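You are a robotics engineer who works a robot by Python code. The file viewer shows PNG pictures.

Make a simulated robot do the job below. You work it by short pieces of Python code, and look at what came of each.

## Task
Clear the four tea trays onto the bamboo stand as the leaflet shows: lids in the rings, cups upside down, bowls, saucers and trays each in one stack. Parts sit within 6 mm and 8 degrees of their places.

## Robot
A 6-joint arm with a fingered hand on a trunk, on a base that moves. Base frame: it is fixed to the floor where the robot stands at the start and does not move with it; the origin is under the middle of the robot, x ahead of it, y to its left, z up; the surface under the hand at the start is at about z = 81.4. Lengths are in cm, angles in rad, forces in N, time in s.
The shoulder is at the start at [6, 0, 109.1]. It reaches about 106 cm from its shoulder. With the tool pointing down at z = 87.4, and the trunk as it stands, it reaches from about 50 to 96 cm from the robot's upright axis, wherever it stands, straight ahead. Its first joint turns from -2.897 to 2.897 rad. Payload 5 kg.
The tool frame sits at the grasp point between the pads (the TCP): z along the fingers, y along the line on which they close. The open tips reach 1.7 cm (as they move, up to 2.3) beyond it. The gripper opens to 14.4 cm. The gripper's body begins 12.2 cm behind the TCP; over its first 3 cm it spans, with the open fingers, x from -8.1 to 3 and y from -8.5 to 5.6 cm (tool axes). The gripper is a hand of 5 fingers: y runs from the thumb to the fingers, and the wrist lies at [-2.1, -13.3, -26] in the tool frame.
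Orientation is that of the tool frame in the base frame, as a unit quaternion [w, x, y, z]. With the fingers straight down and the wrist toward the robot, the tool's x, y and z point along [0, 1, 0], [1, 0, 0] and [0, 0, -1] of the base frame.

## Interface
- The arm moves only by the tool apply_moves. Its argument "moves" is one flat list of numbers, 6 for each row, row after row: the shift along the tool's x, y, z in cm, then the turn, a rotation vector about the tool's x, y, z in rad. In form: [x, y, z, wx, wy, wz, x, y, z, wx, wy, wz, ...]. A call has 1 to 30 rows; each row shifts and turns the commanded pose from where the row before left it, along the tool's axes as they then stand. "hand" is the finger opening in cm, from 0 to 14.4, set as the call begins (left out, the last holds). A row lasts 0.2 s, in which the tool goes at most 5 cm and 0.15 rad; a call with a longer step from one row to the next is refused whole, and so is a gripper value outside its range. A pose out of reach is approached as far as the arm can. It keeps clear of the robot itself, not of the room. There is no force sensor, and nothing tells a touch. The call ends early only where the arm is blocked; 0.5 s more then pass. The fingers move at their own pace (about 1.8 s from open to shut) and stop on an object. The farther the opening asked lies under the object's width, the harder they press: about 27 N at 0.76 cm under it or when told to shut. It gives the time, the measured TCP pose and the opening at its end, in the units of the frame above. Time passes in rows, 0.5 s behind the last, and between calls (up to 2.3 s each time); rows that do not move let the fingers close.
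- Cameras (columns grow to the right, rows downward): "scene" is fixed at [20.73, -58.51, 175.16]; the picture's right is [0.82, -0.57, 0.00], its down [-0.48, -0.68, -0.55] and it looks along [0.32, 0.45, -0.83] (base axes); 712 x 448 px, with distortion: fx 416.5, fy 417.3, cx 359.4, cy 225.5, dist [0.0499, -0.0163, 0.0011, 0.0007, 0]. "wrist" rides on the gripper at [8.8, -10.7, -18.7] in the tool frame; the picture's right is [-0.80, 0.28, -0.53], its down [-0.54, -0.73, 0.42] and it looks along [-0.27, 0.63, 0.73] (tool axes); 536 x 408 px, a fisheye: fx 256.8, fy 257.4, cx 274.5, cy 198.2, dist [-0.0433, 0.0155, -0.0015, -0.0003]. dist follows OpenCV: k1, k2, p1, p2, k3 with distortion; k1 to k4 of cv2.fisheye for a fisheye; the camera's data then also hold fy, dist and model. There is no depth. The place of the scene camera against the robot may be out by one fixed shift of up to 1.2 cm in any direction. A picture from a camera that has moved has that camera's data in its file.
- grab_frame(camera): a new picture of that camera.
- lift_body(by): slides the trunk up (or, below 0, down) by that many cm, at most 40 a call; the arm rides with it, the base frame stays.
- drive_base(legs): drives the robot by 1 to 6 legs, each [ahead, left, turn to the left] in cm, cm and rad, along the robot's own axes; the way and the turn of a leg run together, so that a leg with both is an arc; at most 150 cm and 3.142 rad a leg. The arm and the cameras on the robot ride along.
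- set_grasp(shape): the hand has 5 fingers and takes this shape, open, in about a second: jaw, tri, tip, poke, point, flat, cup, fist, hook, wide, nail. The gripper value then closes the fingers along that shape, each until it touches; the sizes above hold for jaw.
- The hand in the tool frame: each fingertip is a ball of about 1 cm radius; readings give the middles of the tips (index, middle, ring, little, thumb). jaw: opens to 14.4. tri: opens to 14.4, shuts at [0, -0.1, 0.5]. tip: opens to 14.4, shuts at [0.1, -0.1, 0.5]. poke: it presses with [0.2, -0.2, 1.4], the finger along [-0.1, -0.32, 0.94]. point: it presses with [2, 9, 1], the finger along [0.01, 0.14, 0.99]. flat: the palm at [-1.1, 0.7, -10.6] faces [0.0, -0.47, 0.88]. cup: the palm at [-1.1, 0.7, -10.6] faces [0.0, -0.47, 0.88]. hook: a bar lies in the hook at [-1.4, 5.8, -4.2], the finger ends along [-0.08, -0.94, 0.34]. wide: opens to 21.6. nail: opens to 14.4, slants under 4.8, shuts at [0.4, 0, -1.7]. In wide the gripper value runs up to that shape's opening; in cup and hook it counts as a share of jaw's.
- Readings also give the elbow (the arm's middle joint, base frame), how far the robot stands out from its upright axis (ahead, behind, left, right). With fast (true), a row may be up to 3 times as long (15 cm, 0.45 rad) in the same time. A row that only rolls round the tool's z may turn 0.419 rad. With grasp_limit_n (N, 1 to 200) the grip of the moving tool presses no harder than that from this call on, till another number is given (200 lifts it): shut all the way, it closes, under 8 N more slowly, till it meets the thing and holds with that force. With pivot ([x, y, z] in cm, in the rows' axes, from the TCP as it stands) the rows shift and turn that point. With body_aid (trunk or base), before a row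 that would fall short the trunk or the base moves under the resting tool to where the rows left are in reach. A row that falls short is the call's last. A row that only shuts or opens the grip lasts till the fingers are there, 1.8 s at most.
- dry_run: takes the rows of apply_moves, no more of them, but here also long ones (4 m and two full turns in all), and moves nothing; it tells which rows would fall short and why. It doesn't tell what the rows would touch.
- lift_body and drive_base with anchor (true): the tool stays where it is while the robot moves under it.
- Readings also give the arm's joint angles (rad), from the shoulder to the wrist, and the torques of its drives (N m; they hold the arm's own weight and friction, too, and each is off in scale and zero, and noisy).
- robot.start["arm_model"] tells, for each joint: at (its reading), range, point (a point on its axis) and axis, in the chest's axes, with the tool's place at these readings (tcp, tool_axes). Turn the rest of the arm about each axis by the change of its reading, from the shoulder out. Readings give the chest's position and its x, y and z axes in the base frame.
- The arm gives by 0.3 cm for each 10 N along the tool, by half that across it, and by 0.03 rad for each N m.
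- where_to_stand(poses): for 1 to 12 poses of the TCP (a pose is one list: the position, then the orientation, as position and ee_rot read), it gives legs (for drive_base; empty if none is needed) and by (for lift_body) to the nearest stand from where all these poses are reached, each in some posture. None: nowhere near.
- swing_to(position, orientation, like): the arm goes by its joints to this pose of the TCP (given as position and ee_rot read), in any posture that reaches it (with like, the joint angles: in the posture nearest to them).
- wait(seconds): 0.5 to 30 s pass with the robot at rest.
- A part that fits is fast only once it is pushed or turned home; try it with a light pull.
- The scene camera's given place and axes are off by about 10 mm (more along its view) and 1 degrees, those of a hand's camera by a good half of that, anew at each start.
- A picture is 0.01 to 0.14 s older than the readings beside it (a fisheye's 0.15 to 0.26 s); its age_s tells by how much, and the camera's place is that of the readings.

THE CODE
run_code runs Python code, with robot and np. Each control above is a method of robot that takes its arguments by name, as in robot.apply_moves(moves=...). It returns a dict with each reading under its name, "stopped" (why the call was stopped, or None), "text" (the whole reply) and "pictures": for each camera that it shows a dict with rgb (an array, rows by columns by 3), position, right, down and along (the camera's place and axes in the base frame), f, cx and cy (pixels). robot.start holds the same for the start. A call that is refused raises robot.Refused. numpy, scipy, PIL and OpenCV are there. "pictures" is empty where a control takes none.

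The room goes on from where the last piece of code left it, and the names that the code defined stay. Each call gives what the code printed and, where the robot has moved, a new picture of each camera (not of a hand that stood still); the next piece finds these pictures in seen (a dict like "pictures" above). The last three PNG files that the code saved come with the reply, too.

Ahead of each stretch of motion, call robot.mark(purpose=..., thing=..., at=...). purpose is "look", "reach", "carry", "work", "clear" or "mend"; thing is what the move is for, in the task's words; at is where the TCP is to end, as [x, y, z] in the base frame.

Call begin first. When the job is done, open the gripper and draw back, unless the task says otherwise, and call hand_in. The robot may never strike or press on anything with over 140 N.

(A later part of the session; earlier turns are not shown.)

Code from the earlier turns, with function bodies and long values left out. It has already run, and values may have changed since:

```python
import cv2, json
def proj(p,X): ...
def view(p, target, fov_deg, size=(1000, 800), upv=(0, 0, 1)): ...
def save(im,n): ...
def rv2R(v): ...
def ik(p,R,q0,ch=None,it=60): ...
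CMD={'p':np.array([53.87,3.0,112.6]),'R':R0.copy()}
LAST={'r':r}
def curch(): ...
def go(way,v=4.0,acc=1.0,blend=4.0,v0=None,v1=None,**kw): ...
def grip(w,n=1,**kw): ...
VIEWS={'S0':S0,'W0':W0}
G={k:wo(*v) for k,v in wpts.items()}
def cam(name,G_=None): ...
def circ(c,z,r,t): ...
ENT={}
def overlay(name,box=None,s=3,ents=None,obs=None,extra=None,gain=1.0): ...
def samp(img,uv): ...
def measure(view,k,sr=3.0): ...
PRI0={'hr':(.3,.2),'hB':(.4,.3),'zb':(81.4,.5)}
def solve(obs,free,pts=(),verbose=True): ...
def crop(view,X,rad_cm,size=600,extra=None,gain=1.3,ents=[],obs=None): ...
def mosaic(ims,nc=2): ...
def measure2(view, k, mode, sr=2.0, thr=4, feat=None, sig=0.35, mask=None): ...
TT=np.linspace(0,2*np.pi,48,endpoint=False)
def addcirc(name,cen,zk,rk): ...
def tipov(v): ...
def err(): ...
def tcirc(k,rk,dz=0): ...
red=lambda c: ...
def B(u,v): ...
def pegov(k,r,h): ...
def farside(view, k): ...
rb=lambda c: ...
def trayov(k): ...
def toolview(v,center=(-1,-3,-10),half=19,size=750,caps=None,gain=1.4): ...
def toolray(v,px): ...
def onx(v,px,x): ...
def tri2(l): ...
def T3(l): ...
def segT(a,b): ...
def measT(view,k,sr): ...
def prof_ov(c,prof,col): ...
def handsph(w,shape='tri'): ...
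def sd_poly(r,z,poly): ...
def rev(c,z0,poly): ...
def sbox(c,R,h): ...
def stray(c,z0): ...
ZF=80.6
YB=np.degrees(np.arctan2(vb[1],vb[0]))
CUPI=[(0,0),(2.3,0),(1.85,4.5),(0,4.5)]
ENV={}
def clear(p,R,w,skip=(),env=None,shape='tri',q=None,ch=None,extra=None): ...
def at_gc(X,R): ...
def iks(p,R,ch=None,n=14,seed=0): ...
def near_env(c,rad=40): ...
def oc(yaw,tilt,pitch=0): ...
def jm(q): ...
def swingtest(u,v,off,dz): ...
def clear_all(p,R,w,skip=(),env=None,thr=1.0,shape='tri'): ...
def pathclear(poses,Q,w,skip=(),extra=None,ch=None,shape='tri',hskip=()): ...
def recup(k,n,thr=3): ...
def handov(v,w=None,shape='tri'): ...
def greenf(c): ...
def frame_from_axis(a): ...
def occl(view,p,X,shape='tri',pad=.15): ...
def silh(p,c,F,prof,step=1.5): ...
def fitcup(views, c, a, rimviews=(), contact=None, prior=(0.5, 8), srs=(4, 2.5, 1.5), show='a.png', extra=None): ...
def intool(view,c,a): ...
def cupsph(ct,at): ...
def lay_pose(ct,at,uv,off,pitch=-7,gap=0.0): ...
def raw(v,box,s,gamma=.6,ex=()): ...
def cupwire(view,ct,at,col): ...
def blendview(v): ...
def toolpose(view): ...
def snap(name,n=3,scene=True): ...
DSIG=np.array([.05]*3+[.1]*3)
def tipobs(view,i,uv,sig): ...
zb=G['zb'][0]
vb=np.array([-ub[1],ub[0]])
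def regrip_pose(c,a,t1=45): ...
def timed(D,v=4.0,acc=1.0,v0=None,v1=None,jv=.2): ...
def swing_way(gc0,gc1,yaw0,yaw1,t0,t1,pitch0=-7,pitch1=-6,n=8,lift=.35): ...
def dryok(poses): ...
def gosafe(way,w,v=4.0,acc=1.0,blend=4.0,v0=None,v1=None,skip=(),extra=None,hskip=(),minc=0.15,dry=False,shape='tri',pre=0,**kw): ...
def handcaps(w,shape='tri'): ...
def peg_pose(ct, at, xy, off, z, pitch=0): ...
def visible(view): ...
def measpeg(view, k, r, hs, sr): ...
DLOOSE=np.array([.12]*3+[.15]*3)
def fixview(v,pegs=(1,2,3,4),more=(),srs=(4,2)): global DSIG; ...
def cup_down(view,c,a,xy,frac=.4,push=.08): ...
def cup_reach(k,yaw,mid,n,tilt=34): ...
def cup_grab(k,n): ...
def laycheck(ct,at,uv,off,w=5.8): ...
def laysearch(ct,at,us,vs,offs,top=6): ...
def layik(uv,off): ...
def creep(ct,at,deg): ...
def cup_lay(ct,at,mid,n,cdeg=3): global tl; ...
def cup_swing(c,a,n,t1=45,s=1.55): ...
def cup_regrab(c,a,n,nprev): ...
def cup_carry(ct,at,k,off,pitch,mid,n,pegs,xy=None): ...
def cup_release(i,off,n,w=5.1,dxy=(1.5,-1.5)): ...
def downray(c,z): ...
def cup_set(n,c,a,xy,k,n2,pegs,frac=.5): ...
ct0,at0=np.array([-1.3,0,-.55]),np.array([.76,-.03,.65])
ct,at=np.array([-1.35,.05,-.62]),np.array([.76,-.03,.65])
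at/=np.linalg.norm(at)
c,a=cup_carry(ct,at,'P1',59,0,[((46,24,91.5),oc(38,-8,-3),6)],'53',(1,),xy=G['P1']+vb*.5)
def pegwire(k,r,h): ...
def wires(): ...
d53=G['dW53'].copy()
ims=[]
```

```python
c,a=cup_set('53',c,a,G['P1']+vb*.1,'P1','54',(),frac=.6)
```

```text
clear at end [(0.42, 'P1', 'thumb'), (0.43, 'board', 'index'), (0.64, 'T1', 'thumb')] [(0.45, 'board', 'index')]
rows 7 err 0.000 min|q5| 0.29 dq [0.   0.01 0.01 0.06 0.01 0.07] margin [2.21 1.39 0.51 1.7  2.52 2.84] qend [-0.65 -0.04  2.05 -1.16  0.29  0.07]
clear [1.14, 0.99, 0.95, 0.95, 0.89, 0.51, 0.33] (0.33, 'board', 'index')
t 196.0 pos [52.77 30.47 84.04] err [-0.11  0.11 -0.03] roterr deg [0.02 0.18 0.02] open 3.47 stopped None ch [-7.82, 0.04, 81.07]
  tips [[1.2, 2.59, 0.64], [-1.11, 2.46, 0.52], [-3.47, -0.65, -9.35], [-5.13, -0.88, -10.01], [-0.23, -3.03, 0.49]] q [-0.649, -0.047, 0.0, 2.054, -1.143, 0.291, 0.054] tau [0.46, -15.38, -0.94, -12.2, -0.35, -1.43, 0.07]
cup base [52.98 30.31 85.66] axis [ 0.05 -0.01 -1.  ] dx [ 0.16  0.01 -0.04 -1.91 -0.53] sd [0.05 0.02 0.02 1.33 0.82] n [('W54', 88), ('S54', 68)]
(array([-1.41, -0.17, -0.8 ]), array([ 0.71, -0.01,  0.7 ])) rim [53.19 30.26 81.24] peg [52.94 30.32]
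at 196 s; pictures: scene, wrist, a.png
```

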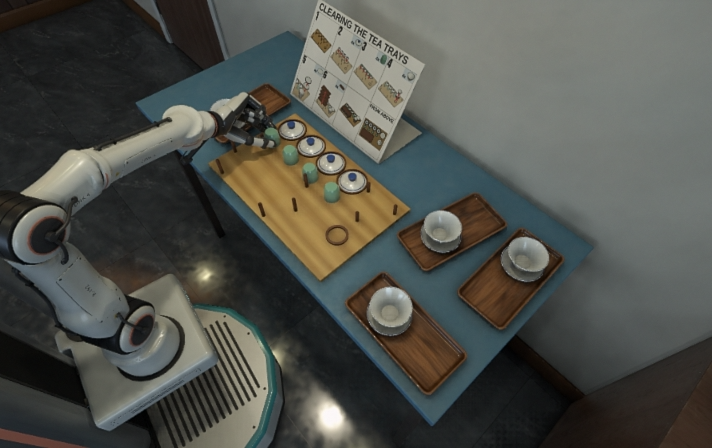

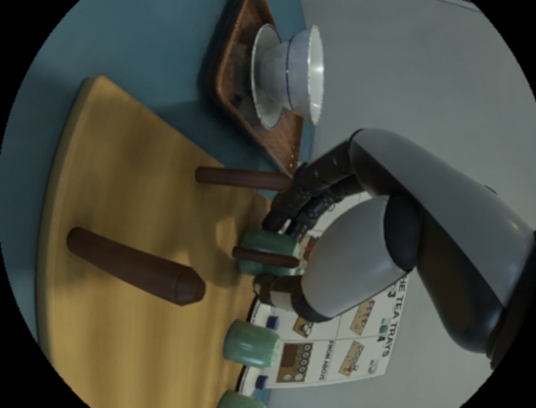

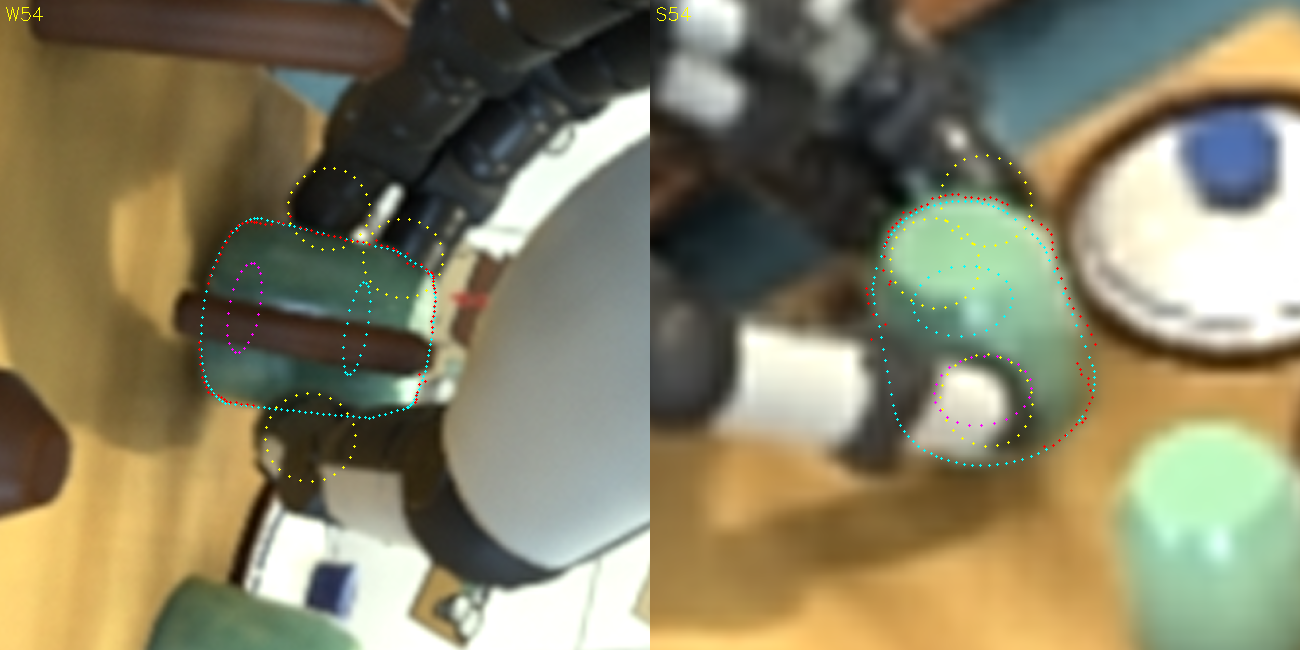

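```python
ENV['cup1']=rev(G['P1'],zb,CUPI)
robot.mark(purpose='clear',thing='cup',at=(CMD['p']+[-1,2,10]).tolist())
gosafe([(CMD['p']+[0,0,5.5],None,2),(CMD['p']+[-1,2,10],oc(YB+45,-35,-2))],5.1,v=3,acc=.8,v0=.5,pre=1,hand=5.1,skip=['P1'],minc=.1)
snap('55',3); fixview('W55',pegs=()); fixview('W54',pegs=(),srs=(7,4,2))
c,a=fitcup(['W55','S55'],np.r_[G['P1'],zb+4.42],[0,0,-1],[],prior=(.4,2),show='b.png',extra=pegov('P1',1.1,2.8)); print('rim',c+a*4.42,G['P1'])
def viewov(p,target,fov,size,ex):
    a=np.array(target,float)-p['position']; a/=np.linalg.norm(a); r=np.cross(a,[0,0,1.]); r/=np.linalg.norm(r); d=np.cross(a,r); f=size[0]/2/np.tan(np.radians(fov)/2)
    q=dict(p); q['rgb']=(np.clip(p['f32']/190,0,1)**.75*255).astype(np.uint8); im=view(q,target,fov,size)
    for X,col in ex:
        D=np.atleast_2d(X)-p['position']; uv=np.c_[D@r/(D@a)*f+size[0]/2,D@d/(D@a)*f+size[1]/2]
        for u in uv: cv2.circle(im,tuple(np.round(u).astype(int).tolist()),1,col,-1)
    return im
def gridplane(p,c,rs,zs):
    a=np.r_[c[:2],0]-np.r_[p['position'][:2],0]; a/=np.linalg.norm(a); r=np.cross(a,[0,0,1.])
    return np.array([np.r_[c[:2],z]+r*x for x in rs for z in zs])
cL_=G['gL']+[-.3,-.05]
ims=[viewov(cam(v),np.r_[cL_,83.5],36,(1000,650),[(gridplane(cam(v),cL_,np.arange(-6,6.1,1),np.arange(80,87.1,1)),(255,0,0))]) for v in ['W54','W50']]
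save(mosaic(ims,1),'a.png')
```

```text
rows 12 err 0.000 min|q5| 0.29 dq [0.02 0.02 0.08 0.1  0.11 0.11] margin [2.16 1.39 0.51 1.7  2.06 2.63] qend [-0.7   0.01  1.67 -0.72  0.8  -0.37]
clear [0.35, 0.46, 0.5, 0.57, 0.68, 0.91, 2.53, 3.21, 4.03, 4.77, 5.29, 5.53] (0.35, 'board', 'index')
t 199.6 pos [51.79 32.25 94.22] err [-0.09 -0.11  0.15] roterr deg [-0.06  0.46  0.35] open 5.0 stopped None ch [-7.82, 0.05, 81.07]
  tips [[1.28, 3.55, 0.63], [-1.22, 3.62, 0.57], [-3.54, -0.98, -7.84], [-5.19, -1.12, -8.69], [-0.04, -3.69, 0.45]] q [-0.691, 0.002, 0.0, 1.667, -0.696, 0.805, -0.393] tau [0.8, -16.75, -0.58, -13.09, -0.78, -2.93, 0.2]
W55 102 rms 0.70; 
W55 [ 0.08 -0.17  0.14 -0.05 -0.13  0.04] tool shift [ 0.12  0.16 -0.03] ['T5', 'T6', 'C1C2', 'L1', 'L2']
W54 12 rms 0.26; 
W54 [ 0.24 -0.05  0.03  0.01  0.09  0.04] tool shift [0.07 0.11 0.25] ['T6', 'C4C1']
cup base [53.03 30.07 85.85] axis [-0.01  0.01 -1.  ] dx [ 0.08 -0.23  0.02  0.54  0.66] sd [0.04 0.02 0.04 1.47 0.98] n [('W55', 66), ('S55', 95)]
rim [52.99 30.12 81.43] [52.94 30.32]
at 200 s; pictures: scene, wrist, b.png, a.png
```

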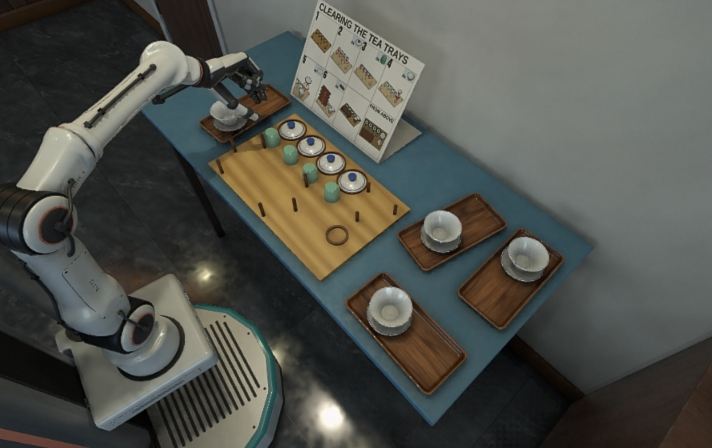

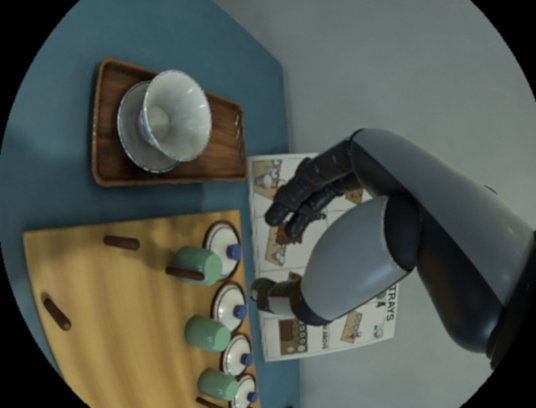

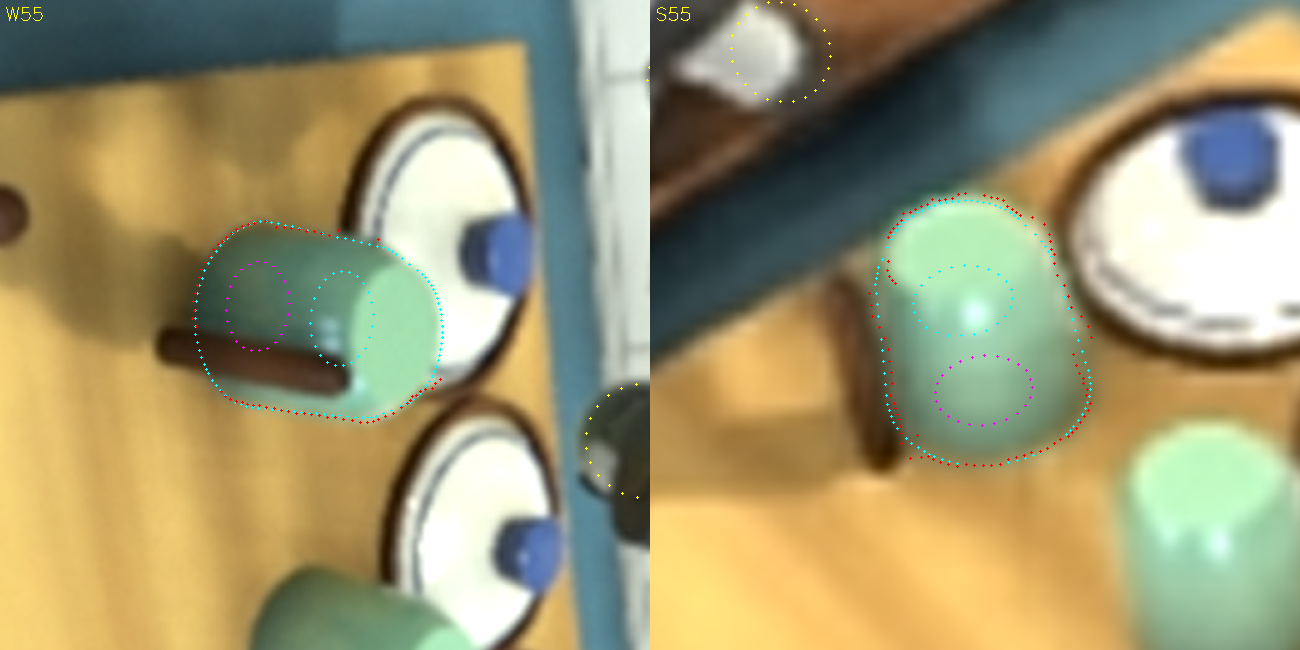

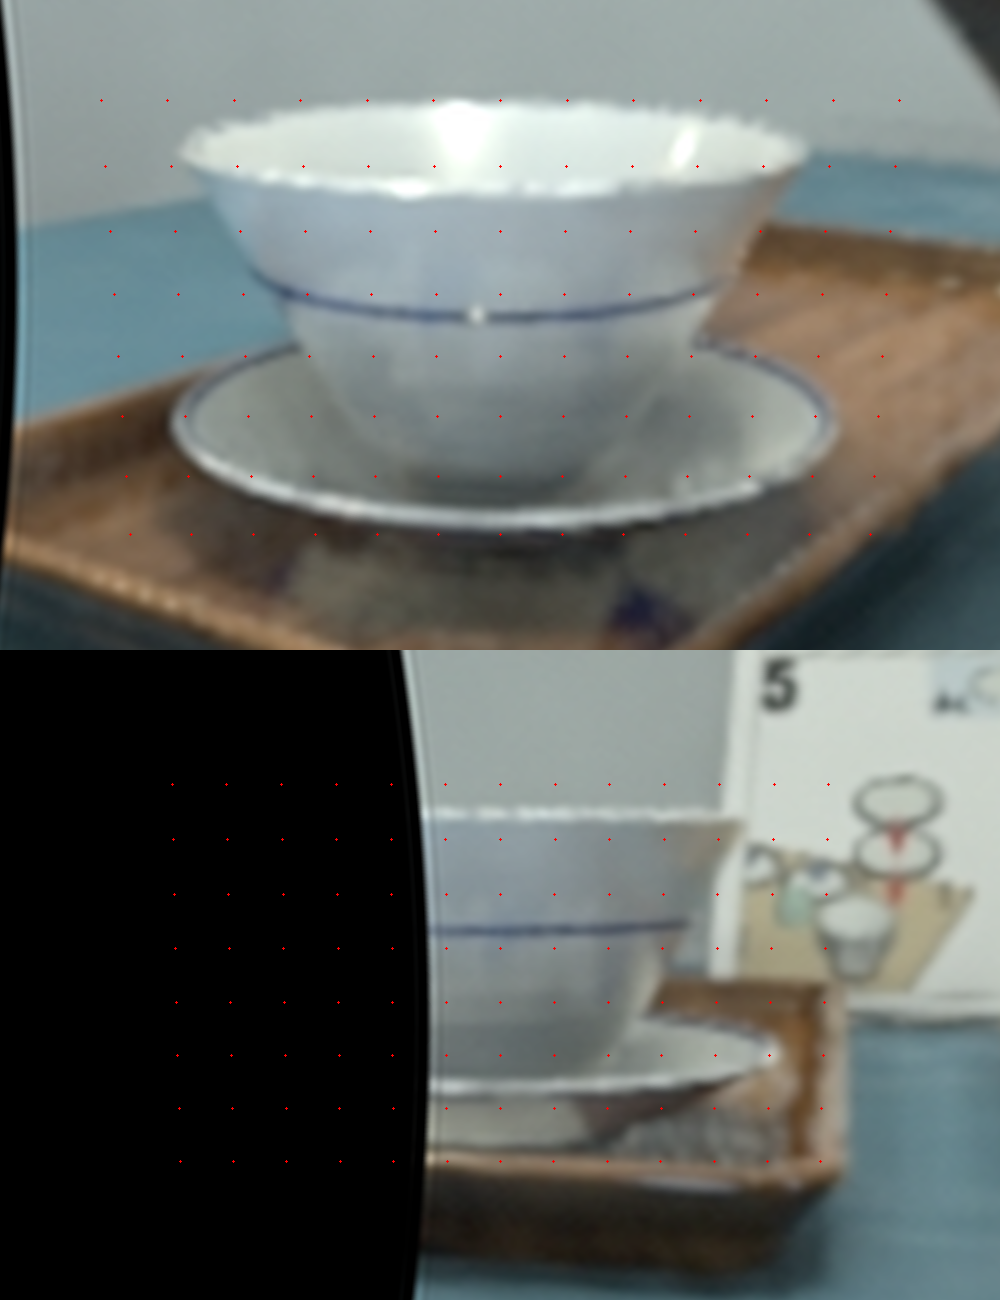

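```python
lum=lambda c:c.min(1)
G['zw']=np.array([86.3]); G['rw']=np.array([4.7]); G['zs']=np.array([82.1]); G['rs']=np.array([5.2])
for k in 'LABC':
    G['w'+k]=G['g'+k].copy(); G['s'+k]=G['g'+k].copy(); addcirc('w'+k,'w'+k,'zw','rw'); addcirc('s'+k,'s'+k,'zs','rs')
G['wL']=G['gL']+[-.3,-.05]
def darkout(view,cen,hand=True):
    def m(X,uv,p):
        if hand and occl(view,p,X[None],pad=.6)[0]: return False
        c0=proj(p,np.r_[G[cen][:2],X[2]])[0]; n=(uv-c0)/np.linalg.norm(uv-c0); o=samp(p['f32'],np.array([uv+n*4,uv-n*3]))
        grey=lambda c:(c.max()-c.min())<.22*c.max()
        return (not grey(o[0])) and grey(o[1]) and o[1].min()>o[0].min()*1.25
    return m
def edgecirc(view,k,sr,cen=None,outer=True):
    o=measure2(view,k,'out-',sr if view[0]=='W' else min(sr,2),4,feat=lum,mask=darkout(view,cen or k),sig=.45 if view[0]=='W' else .5)
    return o
def hidden_by_bowl(view,k):
    base=darkout(view,'s'+k)
    def m(X,uv,p):
        o=p['position']; 
        for z,r in [(86.3,4.9),(84.4,3.9)]:
            Y=o+(X-o)*(z-o[2])/(X[2]-o[2])
            if z<o[2] and np.linalg.norm(Y[:2]-G['w'+k])<r+.3: return False
        return base(X,uv,p)
    return m
def far_half(view,k):
    base=darkout(view,'w'+k)
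    def m(X,uv,p):
        n=(X[:2]-G['w'+k])/4.7; d=p['position']-X
        return n@d[:2]/d[2]<.35 and base(X,uv,p)
    return m
BV=dict(L=['W48','W53','W55','W7','S39','S47'],A=['W20','W22','S47','W19'],B=['W32','W33','W40','S47'],C=['W40','W41','W20','S47'])
for sr in (4,2.5,1.5):
    ob=[]
    for k in BV:
        for v in BV[k]:
            s_=sr if v[0]=='W' else min(sr,1.5)
            ob+=[measure2(v,'w'+k,'out-',s_,4,feat=lum,mask=far_half(v,k),sig=.45),measure2(v,'s'+k,'out-',s_,4,feat=lum,mask=hidden_by_bowl(v,k),sig=.45)]
    ob=[o for o in ob if o]
    SD=solve(ob,['w'+k for k in BV]+['s'+k for k in BV]+['zw','rw','zs','rs'],verbose=sr<2)
for k in SD: print(k,G[k],SD[k])
save(mosaic([crop(v,np.r_[G['w'+k],84],8,480,ents=['w'+k,'s'+k],obs=ob,gain=1.4) for k,v in [('L','W48'),('L','W55'),('L','W53'),('L','S47'),('A','W22'),('B','W33'),('C','W41'),('B','S47'),('C','S47')]],3),'a.png')
```

```text
S39 38 rms 0.24; S47 183 rms 0.29; W19 23 rms 0.32; W20 78 rms 0.43; W22 28 rms 0.40; W32 25 rms 0.22; W33 13 rms 0.76; W40 75 rms 0.41; W41 54 rms 0.48; W48 50 rms 0.69; W53 51 rms 0.30; W55 56 rms 0.48; W7 27 rms 0.45; 
wL [46.39 45.33] [0.01 0.01]
wA [ 48.96 -33.51] [0.01 0.01]
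wB [ 72.54 -23.82] [0.01 0.01]
wC [ 84.2  -41.38] [0.02 0.01]
sL [46.6  45.32] [0.01 0.01]
sA [ 48.99 -33.43] [0.02 0.02]
sB [ 72.71 -23.95] [0.02 0.01]
sC [ 84.09 -41.38] [0.02 0.01]
zw [86.52] [0.01]
rw [4.74] [0.01]
zs [82.33] [0.01]
rs [5.26] [0.01]
at 200 s; pictures: a.png
```

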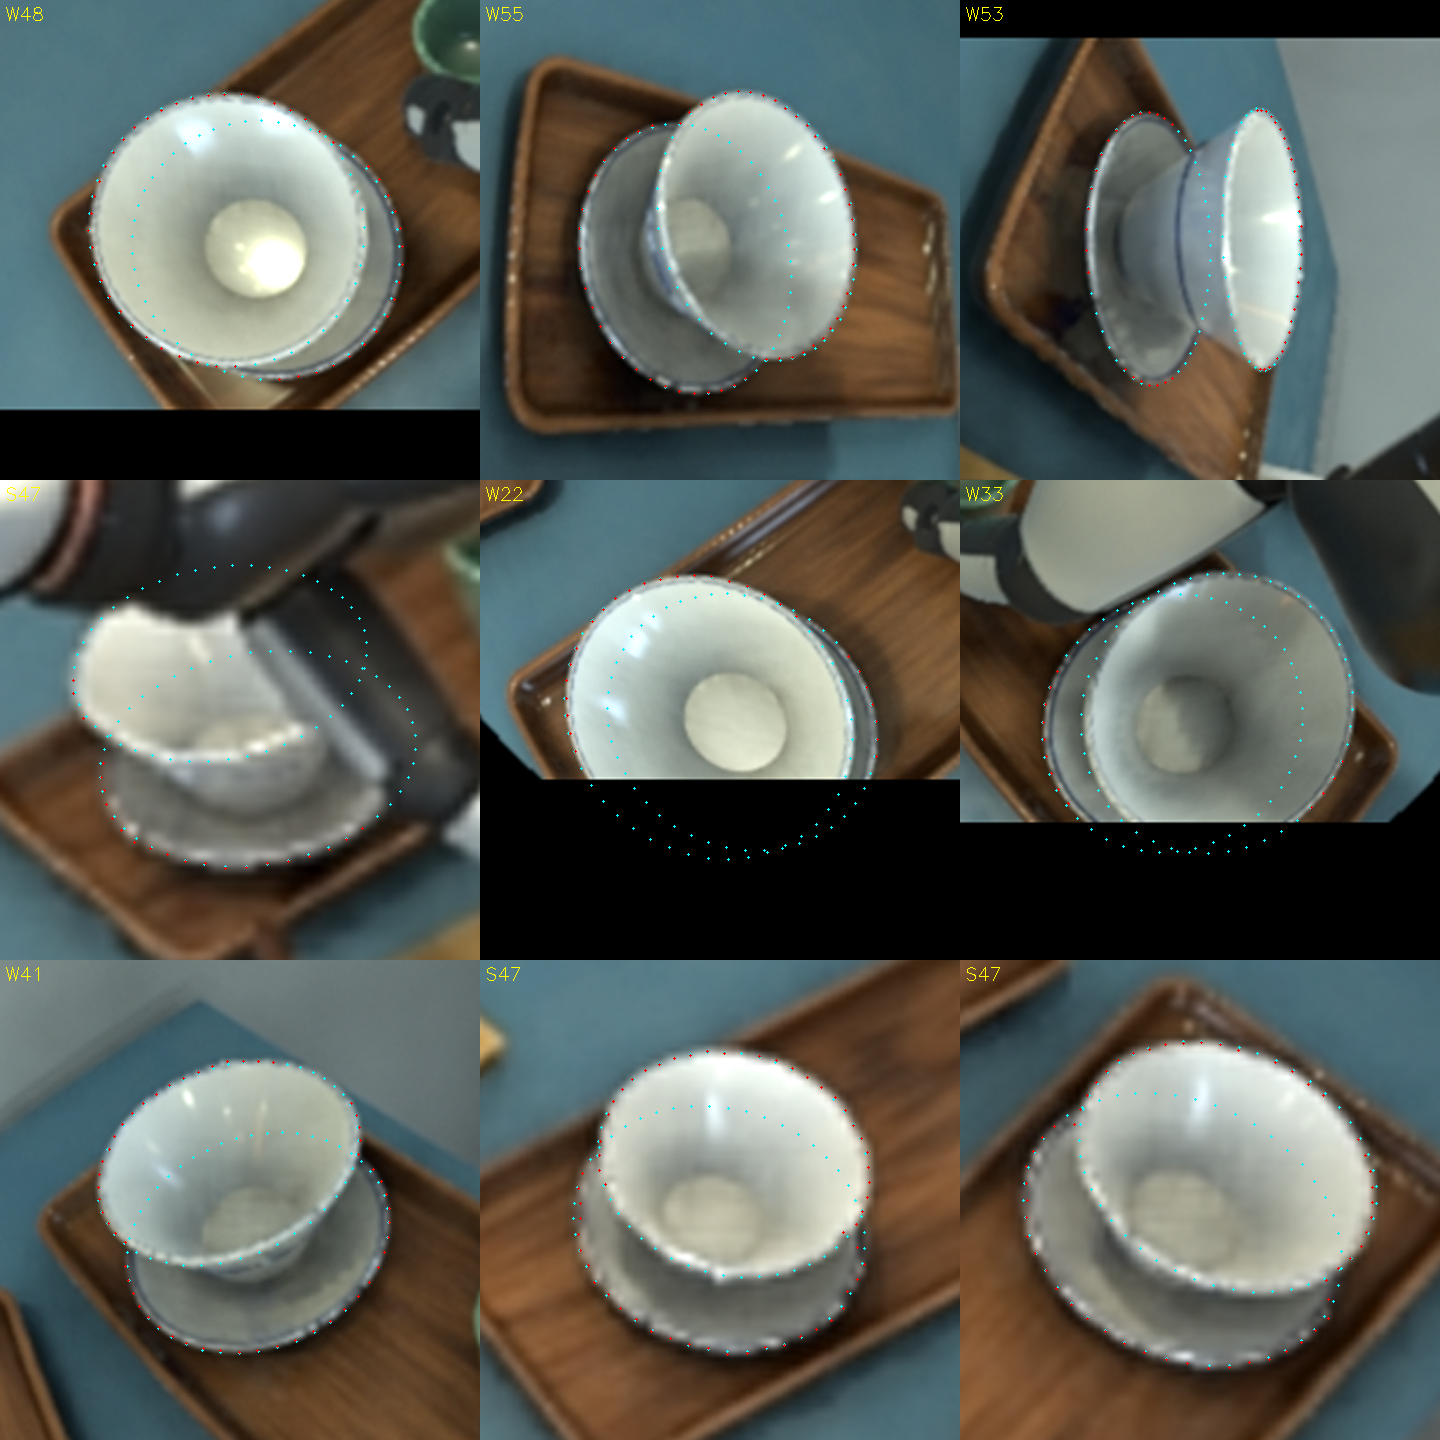

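```python
G['zi']=np.array([82.2]); G['ri']=np.array([1.9])
for k in 'LABC': addcirc('i'+k,'w'+k,'zi','ri')
yel=lambda c:c[:,0]*1.0
for sr in (4,2,1.5):
    ob=[o for k,v in [('L','W48'),('A','W22'),('A','W20'),('B','W32'),('L','W7'),('L','W5')] for o in [measure2(v,'i'+k,'out-',sr,2.5,feat=yel)] if o]
    SD=solve(ob,['zi','ri'],verbose=sr<2)
print(G['zi'],G['ri'],SD)
save(mosaic([crop(v,np.r_[G['w'+k],83],6,400,ents=['w'+k,'i'+k],obs=ob,gain=1.3) for k,v in [('L','W48'),('A','W22'),('B','W32'),('L','W55'),('C','W41'),('B','S47')]],3),'b.png')
BOWLP=[(0,0),(2.05,0),(2.1,.5),(2.55,.85),(3.1,1.8),(3.7,3.2),(4.0,3.85),(4.72,5.05),(4.72,5.3),(0,5.3)]
SAUP=[(0,0),(2.3,0),(2.4,.3),(5.25,1.45),(5.25,1.75),(0,1.75)]
for k in 'LABC': ENV['b'+k]=rev(G['w'+k],81.2,BOWLP); ENV['s'+k]=rev(G['s'+k],ZF,SAUP)
BW=11.3
def bowl_reach(k,yaw,mid,n):
    Rg=oc(yaw,0,-1); pg=at_gc(np.r_[G['w'+k],85.85],Rg)+Rg[:,1]*.12
    robot.mark(purpose='reach',thing='bowl',at=pg.tolist())
    print(clear_all(pg,Rg,BW,thr=1.5))
    gosafe(mid+[(pg+[0,0,7.5],Rg,4),(pg+[0,0,2.6],Rg)],BW,v=4.5,acc=1.1,hand=BW)
    snap(n); return pg
pg=bowl_reach('L',25,[],'56')
save(mosaic([crop(v,np.r_[G['wL'],85],10,700,tipov(v) if v[0]=='W' else handov(v),ents=['wL','iL','sL'],gain=1.4) for v in ['W56','S56']]),'a.png')
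```

```text
W20 48 rms 0.48; W22 42 rms 0.52; W32 29 rms 0.48; W48 48 rms 0.64; W5 39 rms 0.32; W7 40 rms 0.80; 
[82.56] [1.93] {'zi': array([0.02]), 'ri': array([0.])}
[(0.96, 'bL', 'thumb')]
rows 10 err 0.000 min|q5| 0.81 dq [0.02 0.04 0.07 0.03 0.07 0.09] margin [2.07 1.47 0.9  2.15 1.73 2.61] qend [-0.8   0.22  1.45 -0.56  1.01  0.21]
clear [5.99, 5.87, 6.15, 5.49, 5.57, 6.25, 5.94, 3.91, 2.3, 1.67] (1.67, 'bL', 'thumb')
t 202.1 pos [46.36 45.39 89.11] err [-0.13  0.01  0.11] roterr deg [ 0.01  0.09 -0.09] open 11.43 stopped None ch [-7.81, 0.07, 81.07]
  tips [[1.27, 6.66, 0.52], [-1.23, 6.64, 0.58], [-3.54, -0.98, -7.84], [-5.19, -1.12, -8.69], [-0.12, -6.74, 0.45]] q [-0.794, 0.211, 0.0, 1.452, -0.557, 1.012, 0.206] tau [1.71, -20.49, -0.46, -12.31, -0.67, -2.6, -0.12]
at 202 s; pictures: scene, wrist, b.png, a.png
```

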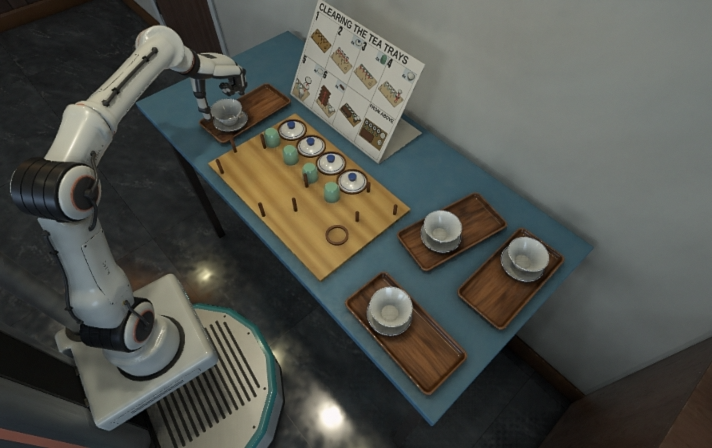

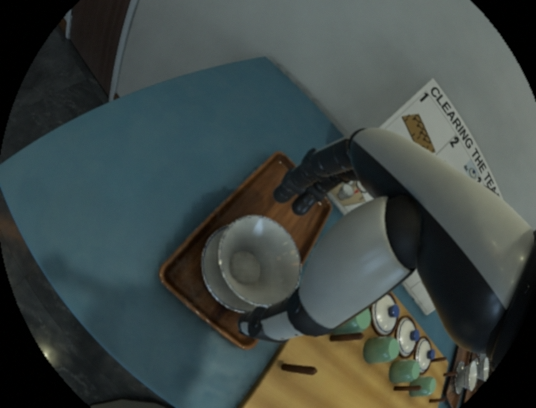

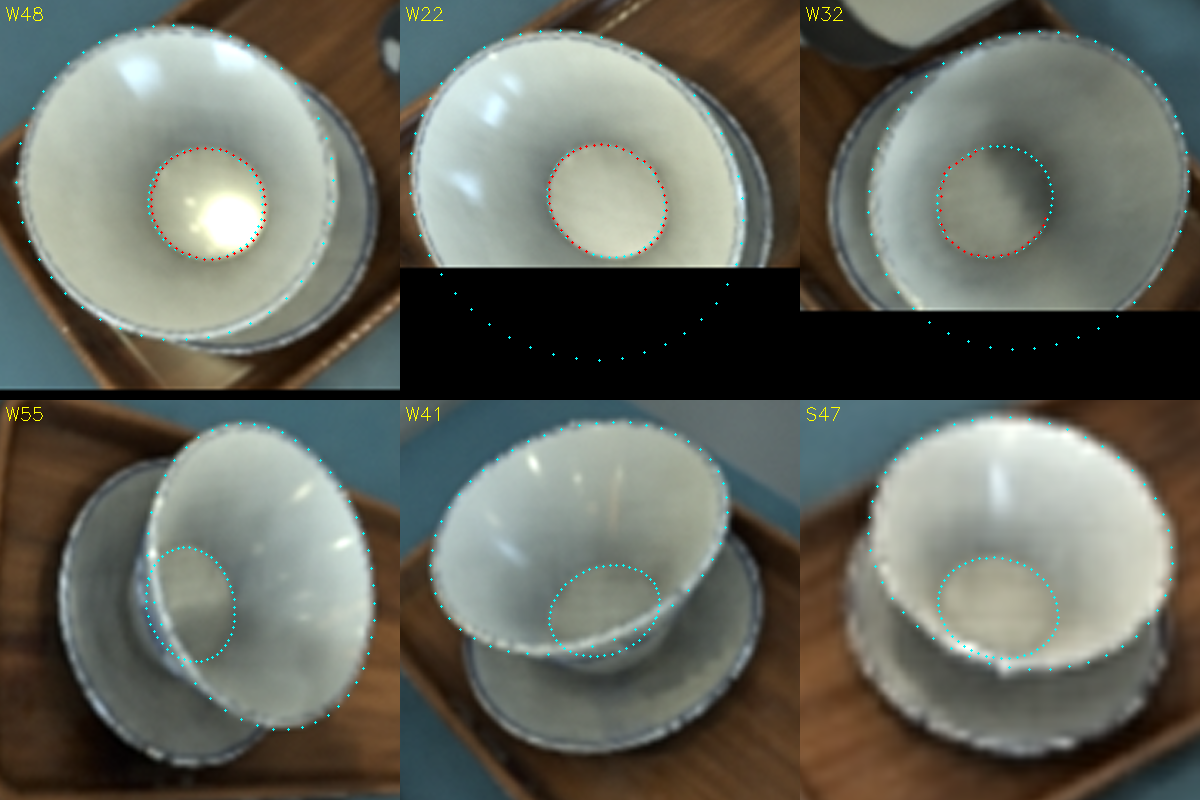

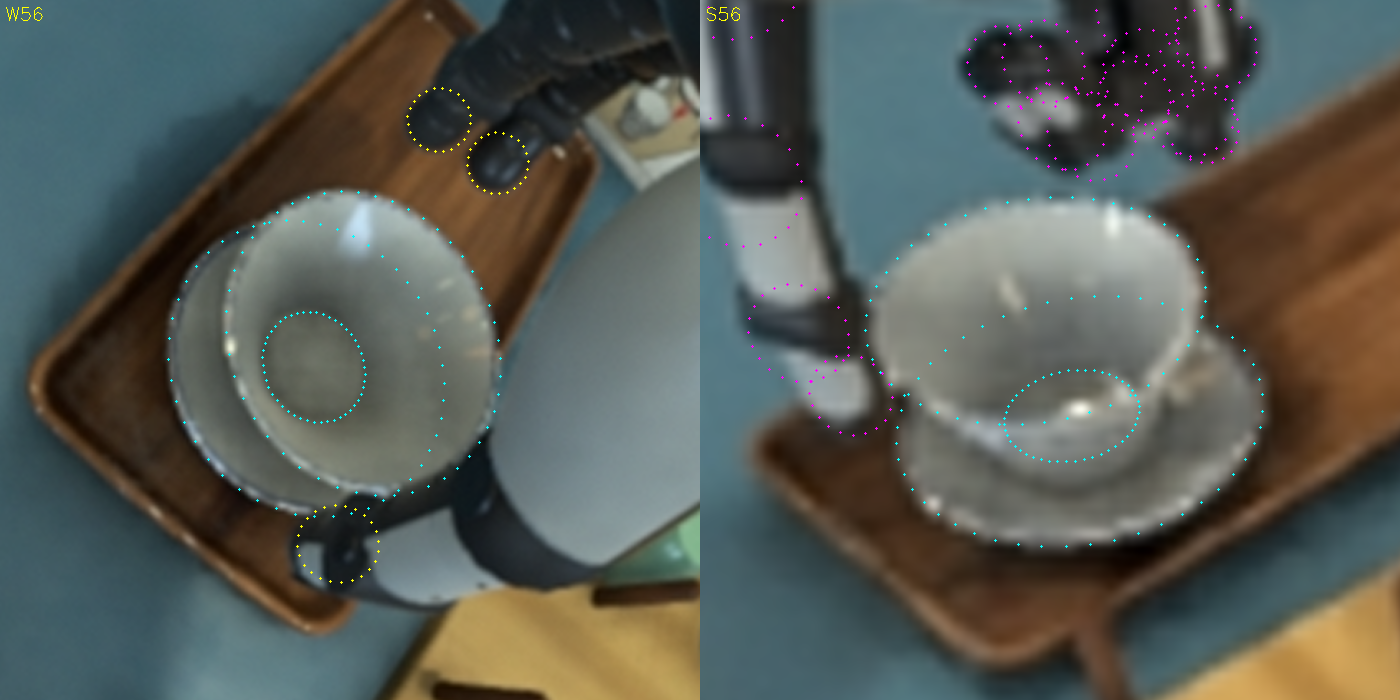

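```python
def fitbowl(n,init,views=None,show='a.png',extra=None,inner=True,prior=(.5,4),scene=True):
    k='hb'; G[k]=np.r_[init,0,0][:5]; PRI0[k]=(G[k].copy(),np.array([prior[0]]*3+[prior[1]]*2))
    T72=np.linspace(0,2*np.pi,72,endpoint=False)
    ENT['hb']=dict(fn=tcirc(k,'rw'),t=T72,kind='c'); ENT['hbi']=dict(fn=tcirc(k,'ri',G['zi'][0]-G['zw'][0]),t=TT,kind='c')
    def mk(view):
        def m(X,uv,p):
            if occl(view,p,X[None],pad=.35)[0]: return False
            nn=(X[:2]-G[k][:2])/4.7; d=p['position']-X
            c0=proj(p,G[k][:3])[0]; n_=(uv-c0)/np.linalg.norm(uv-c0); o=samp(p['f32'],np.array([uv+n_*3.5,uv-n_*2]))
            return nn@d[:2]/d[2]<.35 and o[1].min()>o[0].min()*1.2
        return m
    def mi(view):
        def m(X,uv,p):
            o=p['position']; Y=o+(X-o)*(G[k][2]-o[2])/(X[2]-o[2]); return np.linalg.norm(Y[:2]-G[k][:2])<4.1 and not occl(view,p,X[None],pad=.5)[0]
        return m
    for sr in (4,2.5,1.5):
        ob=[measure2('W'+n,'hb','out-',sr,3,feat=lum,mask=mk('W'+n),sig=.5)]
        if scene: ob.append(measure2('S'+n,'hb','out-',min(sr,1.5),4,feat=lum,mask=mk('S'+n),sig=.5))
        if inner: ob.append(measure2('W'+n,'hbi','out-',min(sr,3),1.0,feat=yel,mask=mi('W'+n),sig=.7))
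        ob=[o for o in ob if o]; SD=solve(ob,[k],verbose=sr<2)
    pt,Rt=toolpose('W'+n); L=G[k].copy(); Rb=rv2R(np.radians([L[3],L[4],0]))
    print('bowl rim',L,SD[k],'foot',L[:3]-Rb[:,2]*5.3,'in tool',Rt.T@(L[:3]-pt),[(o['view'],o['ent'],len(o['t'])) for o in ob])
    if show: save(mosaic([crop(v,L[:3]-[0,0,1.5],8.5,680,tipov(v)+(extra or []),ents=['hb','hbi'],obs=ob,gain=1.5) for v in ['W'+n,'S'+n]]),show)
    return L
def bowl_grab(pg,n,k):
    go([(pg-err()*[.8,.3,.8],None)],v=2,acc=.6)
    grip(0.0,1,grasp_limit_n=8)
    snap(n); del ENV['b'+k]
    return fitbowl(n,np.r_[G['w'+k],86.52])
L=bowl_grab(pg,'57','L')
```

```text
rows 4 err 0.000 min|q5| 0.94 dq [0.   0.   0.02 0.   0.03 0.02] margin [2.07 1.68 1.05 2.3  1.85 2.75] qend [-0.8   0.22  1.51 -0.55  0.94  0.26]
t 203.1 pos [46.52 45.36 86.36] err [-0.07 -0.01  0.04] roterr deg [ 0.01  0.09 -0.09] open 11.43 stopped None ch [-7.81, 0.07, 81.07]
  tips [[1.27, 6.66, 0.52], [-1.23, 6.64, 0.58], [-3.54, -0.98, -7.84], [-5.19, -1.12, -8.69], [-0.12, -6.74, 0.45]] q [-0.792, 0.216, 0.0, 1.51, -0.55, 0.939, 0.251] tau [0.92, -20.31, -1.38, -12.38, -0.55, -2.68, -0.07]
t 204.8 pos [46.51 45.37 86.36] err [-0.08 -0.    0.04] roterr deg [ 0.01  0.09 -0.09] open 8.78 stopped None ch [-7.81, 0.07, 81.07]
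  tips [[1.22, 5.19, 0.65], [-1.12, 5.17, 0.56], [-3.54, -0.98, -7.84], [-5.19, -1.12, -8.69], [0.01, -5.7, 0.36]] q [-0.792, 0.216, 0.0, 1.51, -0.55, 0.939, 0.251] tau [1.65, -21.03, -0.72, -12.54, -0.63, -2.56, -0.06]
S57 17 rms 0.28; W57 51 rms 0.45; 
bowl rim [46.32 45.3  86.45  0.14  0.51] [0.04 0.02 0.04 0.38 0.54] foot [46.27 45.32 81.15] in tool [ 0.03 -0.23 -0.07] [('W57', 'hb', 30), ('S57', 'hb', 17), ('W57', 'hbi', 21)]
at 205 s; pictures: scene, wrist, a.png
```

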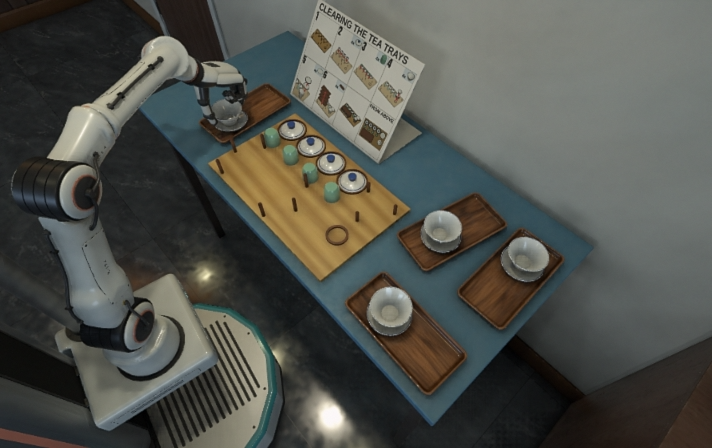

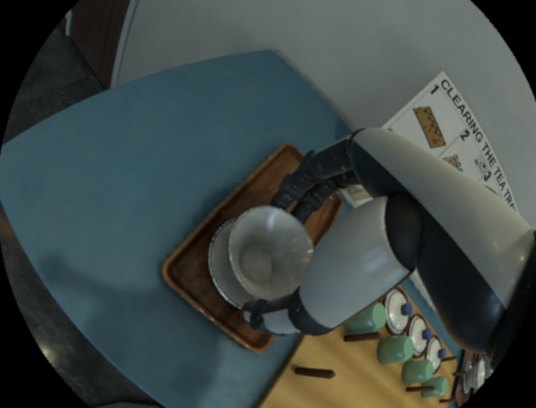

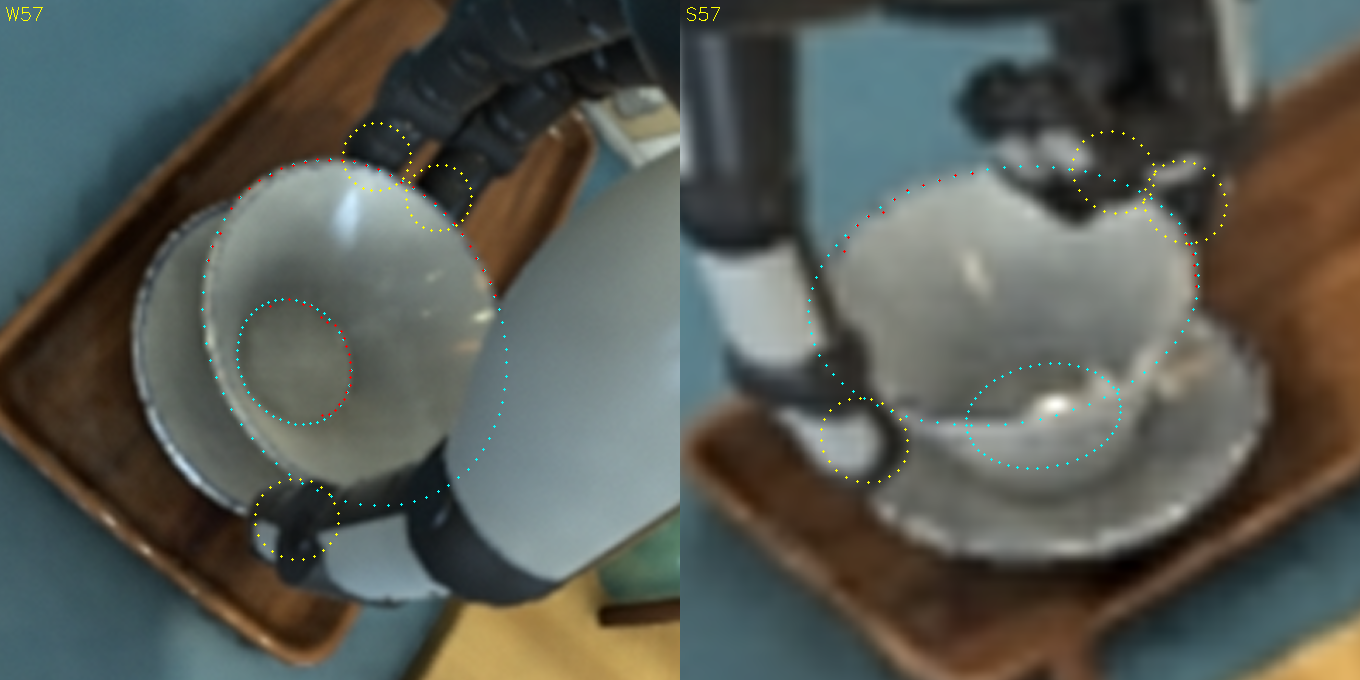

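```python
def revsph(ct,prof,Rt):
    P=np.concatenate([circ((0,0),z,r,TT[::3]) for r,z in prof]); return ct+P@Rt,np.zeros(len(P))
BOWLH=[(2.05,-5.3),(3.1,-3.5),(3.7,-2.1),(4.72,-.15)]
def bowl_carry(L,n0,zrim,yaw,mid,n,lift=8.5,xy=None,hover=1.4):
    pt,Rt=toolpose('W'+n0); ct=Rt.T@(L[:3]-pt)
    Rp=oc(yaw,0,-1); xy=G['RB'] if xy is None else xy; pp=np.r_[xy,zrim]-Rp@ct
    robot.mark(purpose='carry',thing='bowl',at=pp.tolist())
    ztop=max(CMD['p'][2]+lift,pp[2]+hover+2.5)
    way=[(np.r_[CMD['p'][:2],CMD['p'][2]+lift],None,4)]+mid+[(np.r_[pp[:2],ztop],Rp,3),(pp+[0,0,hover],Rp)]
    gosafe(way,8.8,v=3.8,acc=.7,extra=revsph(ct,BOWLH,Rp))
    snap(n,4); fixview('W'+n,pegs=()); pt,Rt=toolpose('W'+n)
    return fitbowl(n,pt+Rt@ct,extra=[(ENT['RB']['fn'](G,TT),(255,0,255))])
def fixview(v,pegs=(),more=(),srs=(4,2)):
    global DSIG
    keep=DSIG; DSIG=DLOOSE
    for sr in srs:
        ob=[measpeg(v,'T%d'%i,.42,np.linspace(.6,4.6,9),sr) for i in range(1,7)]+[measpeg(v,'S%d'%i,.42,np.linspace(.6,3,6),sr) for i in range(1,4)]
        ob+=[measure(v,k,sr) for k in FIXE]
        for i in range(1,5):
            d=cam(v)['position']-np.r_[G['L%d'%i],82.2]
            if d[2]/np.linalg.norm(d)>.72: ob.append(measure2(v,'L%d'%i,'dark',min(sr,2.5),4,feat=red,mask=visible(v),sig=.5))
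        ob=[o for o in ob if o]+list(more)
        if ob: SD=solve(ob,['d'+v],verbose=sr==srs[-1])
    DSIG=keep; pb=VIEWS[v]['tool'][0]
    print(v,G.get('d'+v),'tool shift',toolpose(v)[0]-pb,[(o['ent'],len(o['t'])) for o in ob]); return ob
FIXE=['RB','C1C2','C2C3','C3C4','C4C1']
L=bowl_carry(L,'57',zb+5.3,-25,[((46,18,95),oc(0,0,-1),14)],'58')
print('RB',G['RB'])
```

```text
rows 23 err 0.000 min|q5| 0.92 dq [0.08 0.07 0.08 0.02 0.07 0.04] margin [2.07 1.24 0.68 2.23 1.7  2.75] qend [ 0.12 -0.15  1.88 -0.52  0.92  0.2 ]
clear [2.89, 4.11, 6.0, 8.53, 9.13, 7.28, 6.35, 6.67, 6.54, 7.19, 7.56, 7.72, 6.67, 6.47, 7.19, 6.59, 7.25, 8.37, 7.48, 5.35, 3.62, 2.59, 2.16] (2.16, 'S3', 'index')
held  [-0.71, 0.52, 2.41, 4.94, 7.06, 5.58, 3.49, 3.2, 3.33, 4.94, 5.54, 6.14, 5.14, 3.96, 2.73, 2.85, 4.91, 7.2, 5.9, 4.39, 2.5, 1.29, 0.74] (-0.71, 'sL')
t 210.5 pos [51.08 -8.78 88.15] err [ 0.02 -0.08  0.1 ] roterr deg [-0.01  0.09  0.25] open 8.33 stopped None ch [-7.89, -0.16, 81.33]
  tips [[1.17, 4.97, 0.64], [-1.21, 4.93, 0.56], [-3.57, -0.47, -9.28], [-5.16, -0.79, -9.99], [-0.1, -5.42, 0.36]] q [0.124, -0.148, 0.0, 1.881, -0.51, 0.918, 0.195] tau [0.65, -13.69, -0.8, -12.66, -0.57, -2.8, -0.01]
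W58 143 rms 0.58; 
W58 [-0.04  0.08 -0.02 -0.07  0.29 -0.08] tool shift [-0.11 -0.08  0.02] [('T2', 4), ('T3', 9), ('S1', 6), ('S2', 2), ('S3', 6), ('C1C2', 17), ('C2C3', 8), ('C3C4', 11), ('L3', 40), ('L4', 40)]
S58 3 rms 0.37; W58 46 rms 0.50; 
bowl rim [50.94 -8.87 87.88  0.39 -1.4 ] [0.06 0.05 0.08 0.43 0.58] foot [51.07 -8.83 82.58] in tool [-0.05 -0.02  0.26] [('W58', 'hb', 26), ('S58', 'hb', 3), ('W58', 'hbi', 20)]
RB [50.86 -8.58]
at 211 s; pictures: scene, wrist, a.png
```

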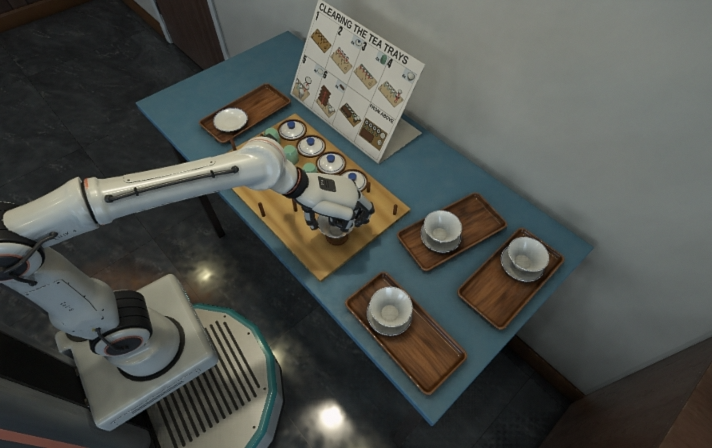

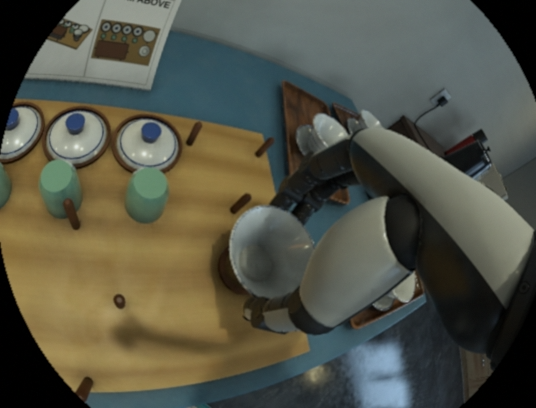

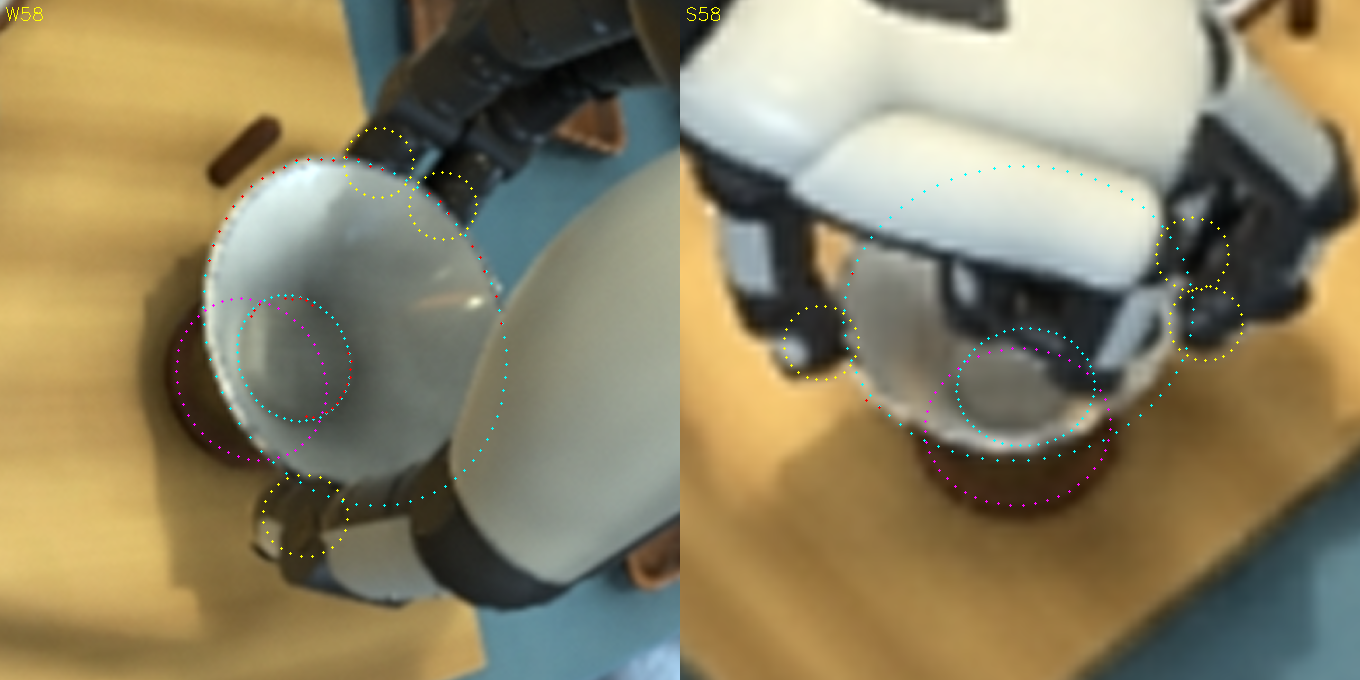

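```python
def fitbowl(n,init,show='a.png',extra=None,inner=True,prior=(.5,4),scene=True,lim=.8):
    k='hb'; G[k]=np.r_[init,0,0][:5]; PRI0[k]=(G[k].copy(),np.array([prior[0]]*3+[prior[1]]*2))
    T72=np.linspace(0,2*np.pi,72,endpoint=False)
    ENT['hb']=dict(fn=tcirc(k,'rw'),t=T72,kind='c'); ENT['hbi']=dict(fn=tcirc(k,'ri',G['zi'][0]-G['zw'][0]),t=TT,kind='c')
    def mk(view):
        def m(X,uv,p):
            if occl(view,p,X[None],pad=.3 if view[0]=='W' else .05)[0]: return False
            nn=(X[:2]-G[k][:2])/4.7; d=p['position']-X
            c0=proj(p,G[k][:3])[0]; n_=(uv-c0)/np.linalg.norm(uv-c0); o=samp(p['f32'],np.array([uv+n_*3.5,uv-n_*2]))
            return nn@d[:2]/d[2]<lim and o[1].min()>o[0].min()*1.2
        return m
    def mi(view):
        def m(X,uv,p):
            o=p['position']; Y=o+(X-o)*(G[k][2]-o[2])/(X[2]-o[2]); return np.linalg.norm(Y[:2]-G[k][:2])<4.1 and not occl(view,p,X[None],pad=.5)[0]
        return m
    for sr in (4,2.5,1.5):
        ob=[measure2('W'+n,'hb','out-',sr,3,feat=lum,mask=mk('W'+n),sig=.5)]
        if scene: ob.append(measure2('S'+n,'hb','out-',min(sr,2),4,feat=lum,mask=mk('S'+n),sig=.35))
        if inner: ob.append(measure2('W'+n,'hbi','out-',min(sr,3),1.0,feat=yel,mask=mi('W'+n),sig=.9))
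        ob=[o for o in ob if o]; SD=solve(ob,[k],verbose=sr<2)
    pt,Rt=toolpose('W'+n); L=G[k].copy(); Rb=rv2R(np.radians([L[3],L[4],0]))
    print('bowl rim',L,SD[k],'foot',L[:3]-Rb[:,2]*5.3,'in tool',Rt.T@(L[:3]-pt),[(o['view'],o['ent'],len(o['t'])) for o in ob])
    if show: save(mosaic([crop(v,L[:3]-[0,0,1.5],8.5,680,tipov(v)+(extra or []),ents=['hb','hbi'],obs=ob,gain=1.5 if v[0]=='W' else 1.1) for v in ['W'+n,'S'+n]]),show)
    return L
L=fitbowl('58',toolpose('W58')[0]+[-.2,.1,.2],extra=[(ENT['RB']['fn'](G,TT),(255,0,255))])
save(mosaic([raw(v,(215,190,335,340),5,gamma=.8,ex=tipov(v)) for v in ['W57','W58']]),'b.png')
```

```text
S58 20 rms 0.41; W58 57 rms 0.46; 
bowl rim [50.73 -8.64 88.32  1.47 -0.59] [0.03 0.02 0.04 0.32 0.29] foot [50.79 -8.5  83.02] in tool [ 0.07 -0.3  -0.18] [('W58', 'hb', 41), ('S58', 'hb', 20), ('W58', 'hbi', 16)]
at 211 s; pictures: a.png, b.png
```

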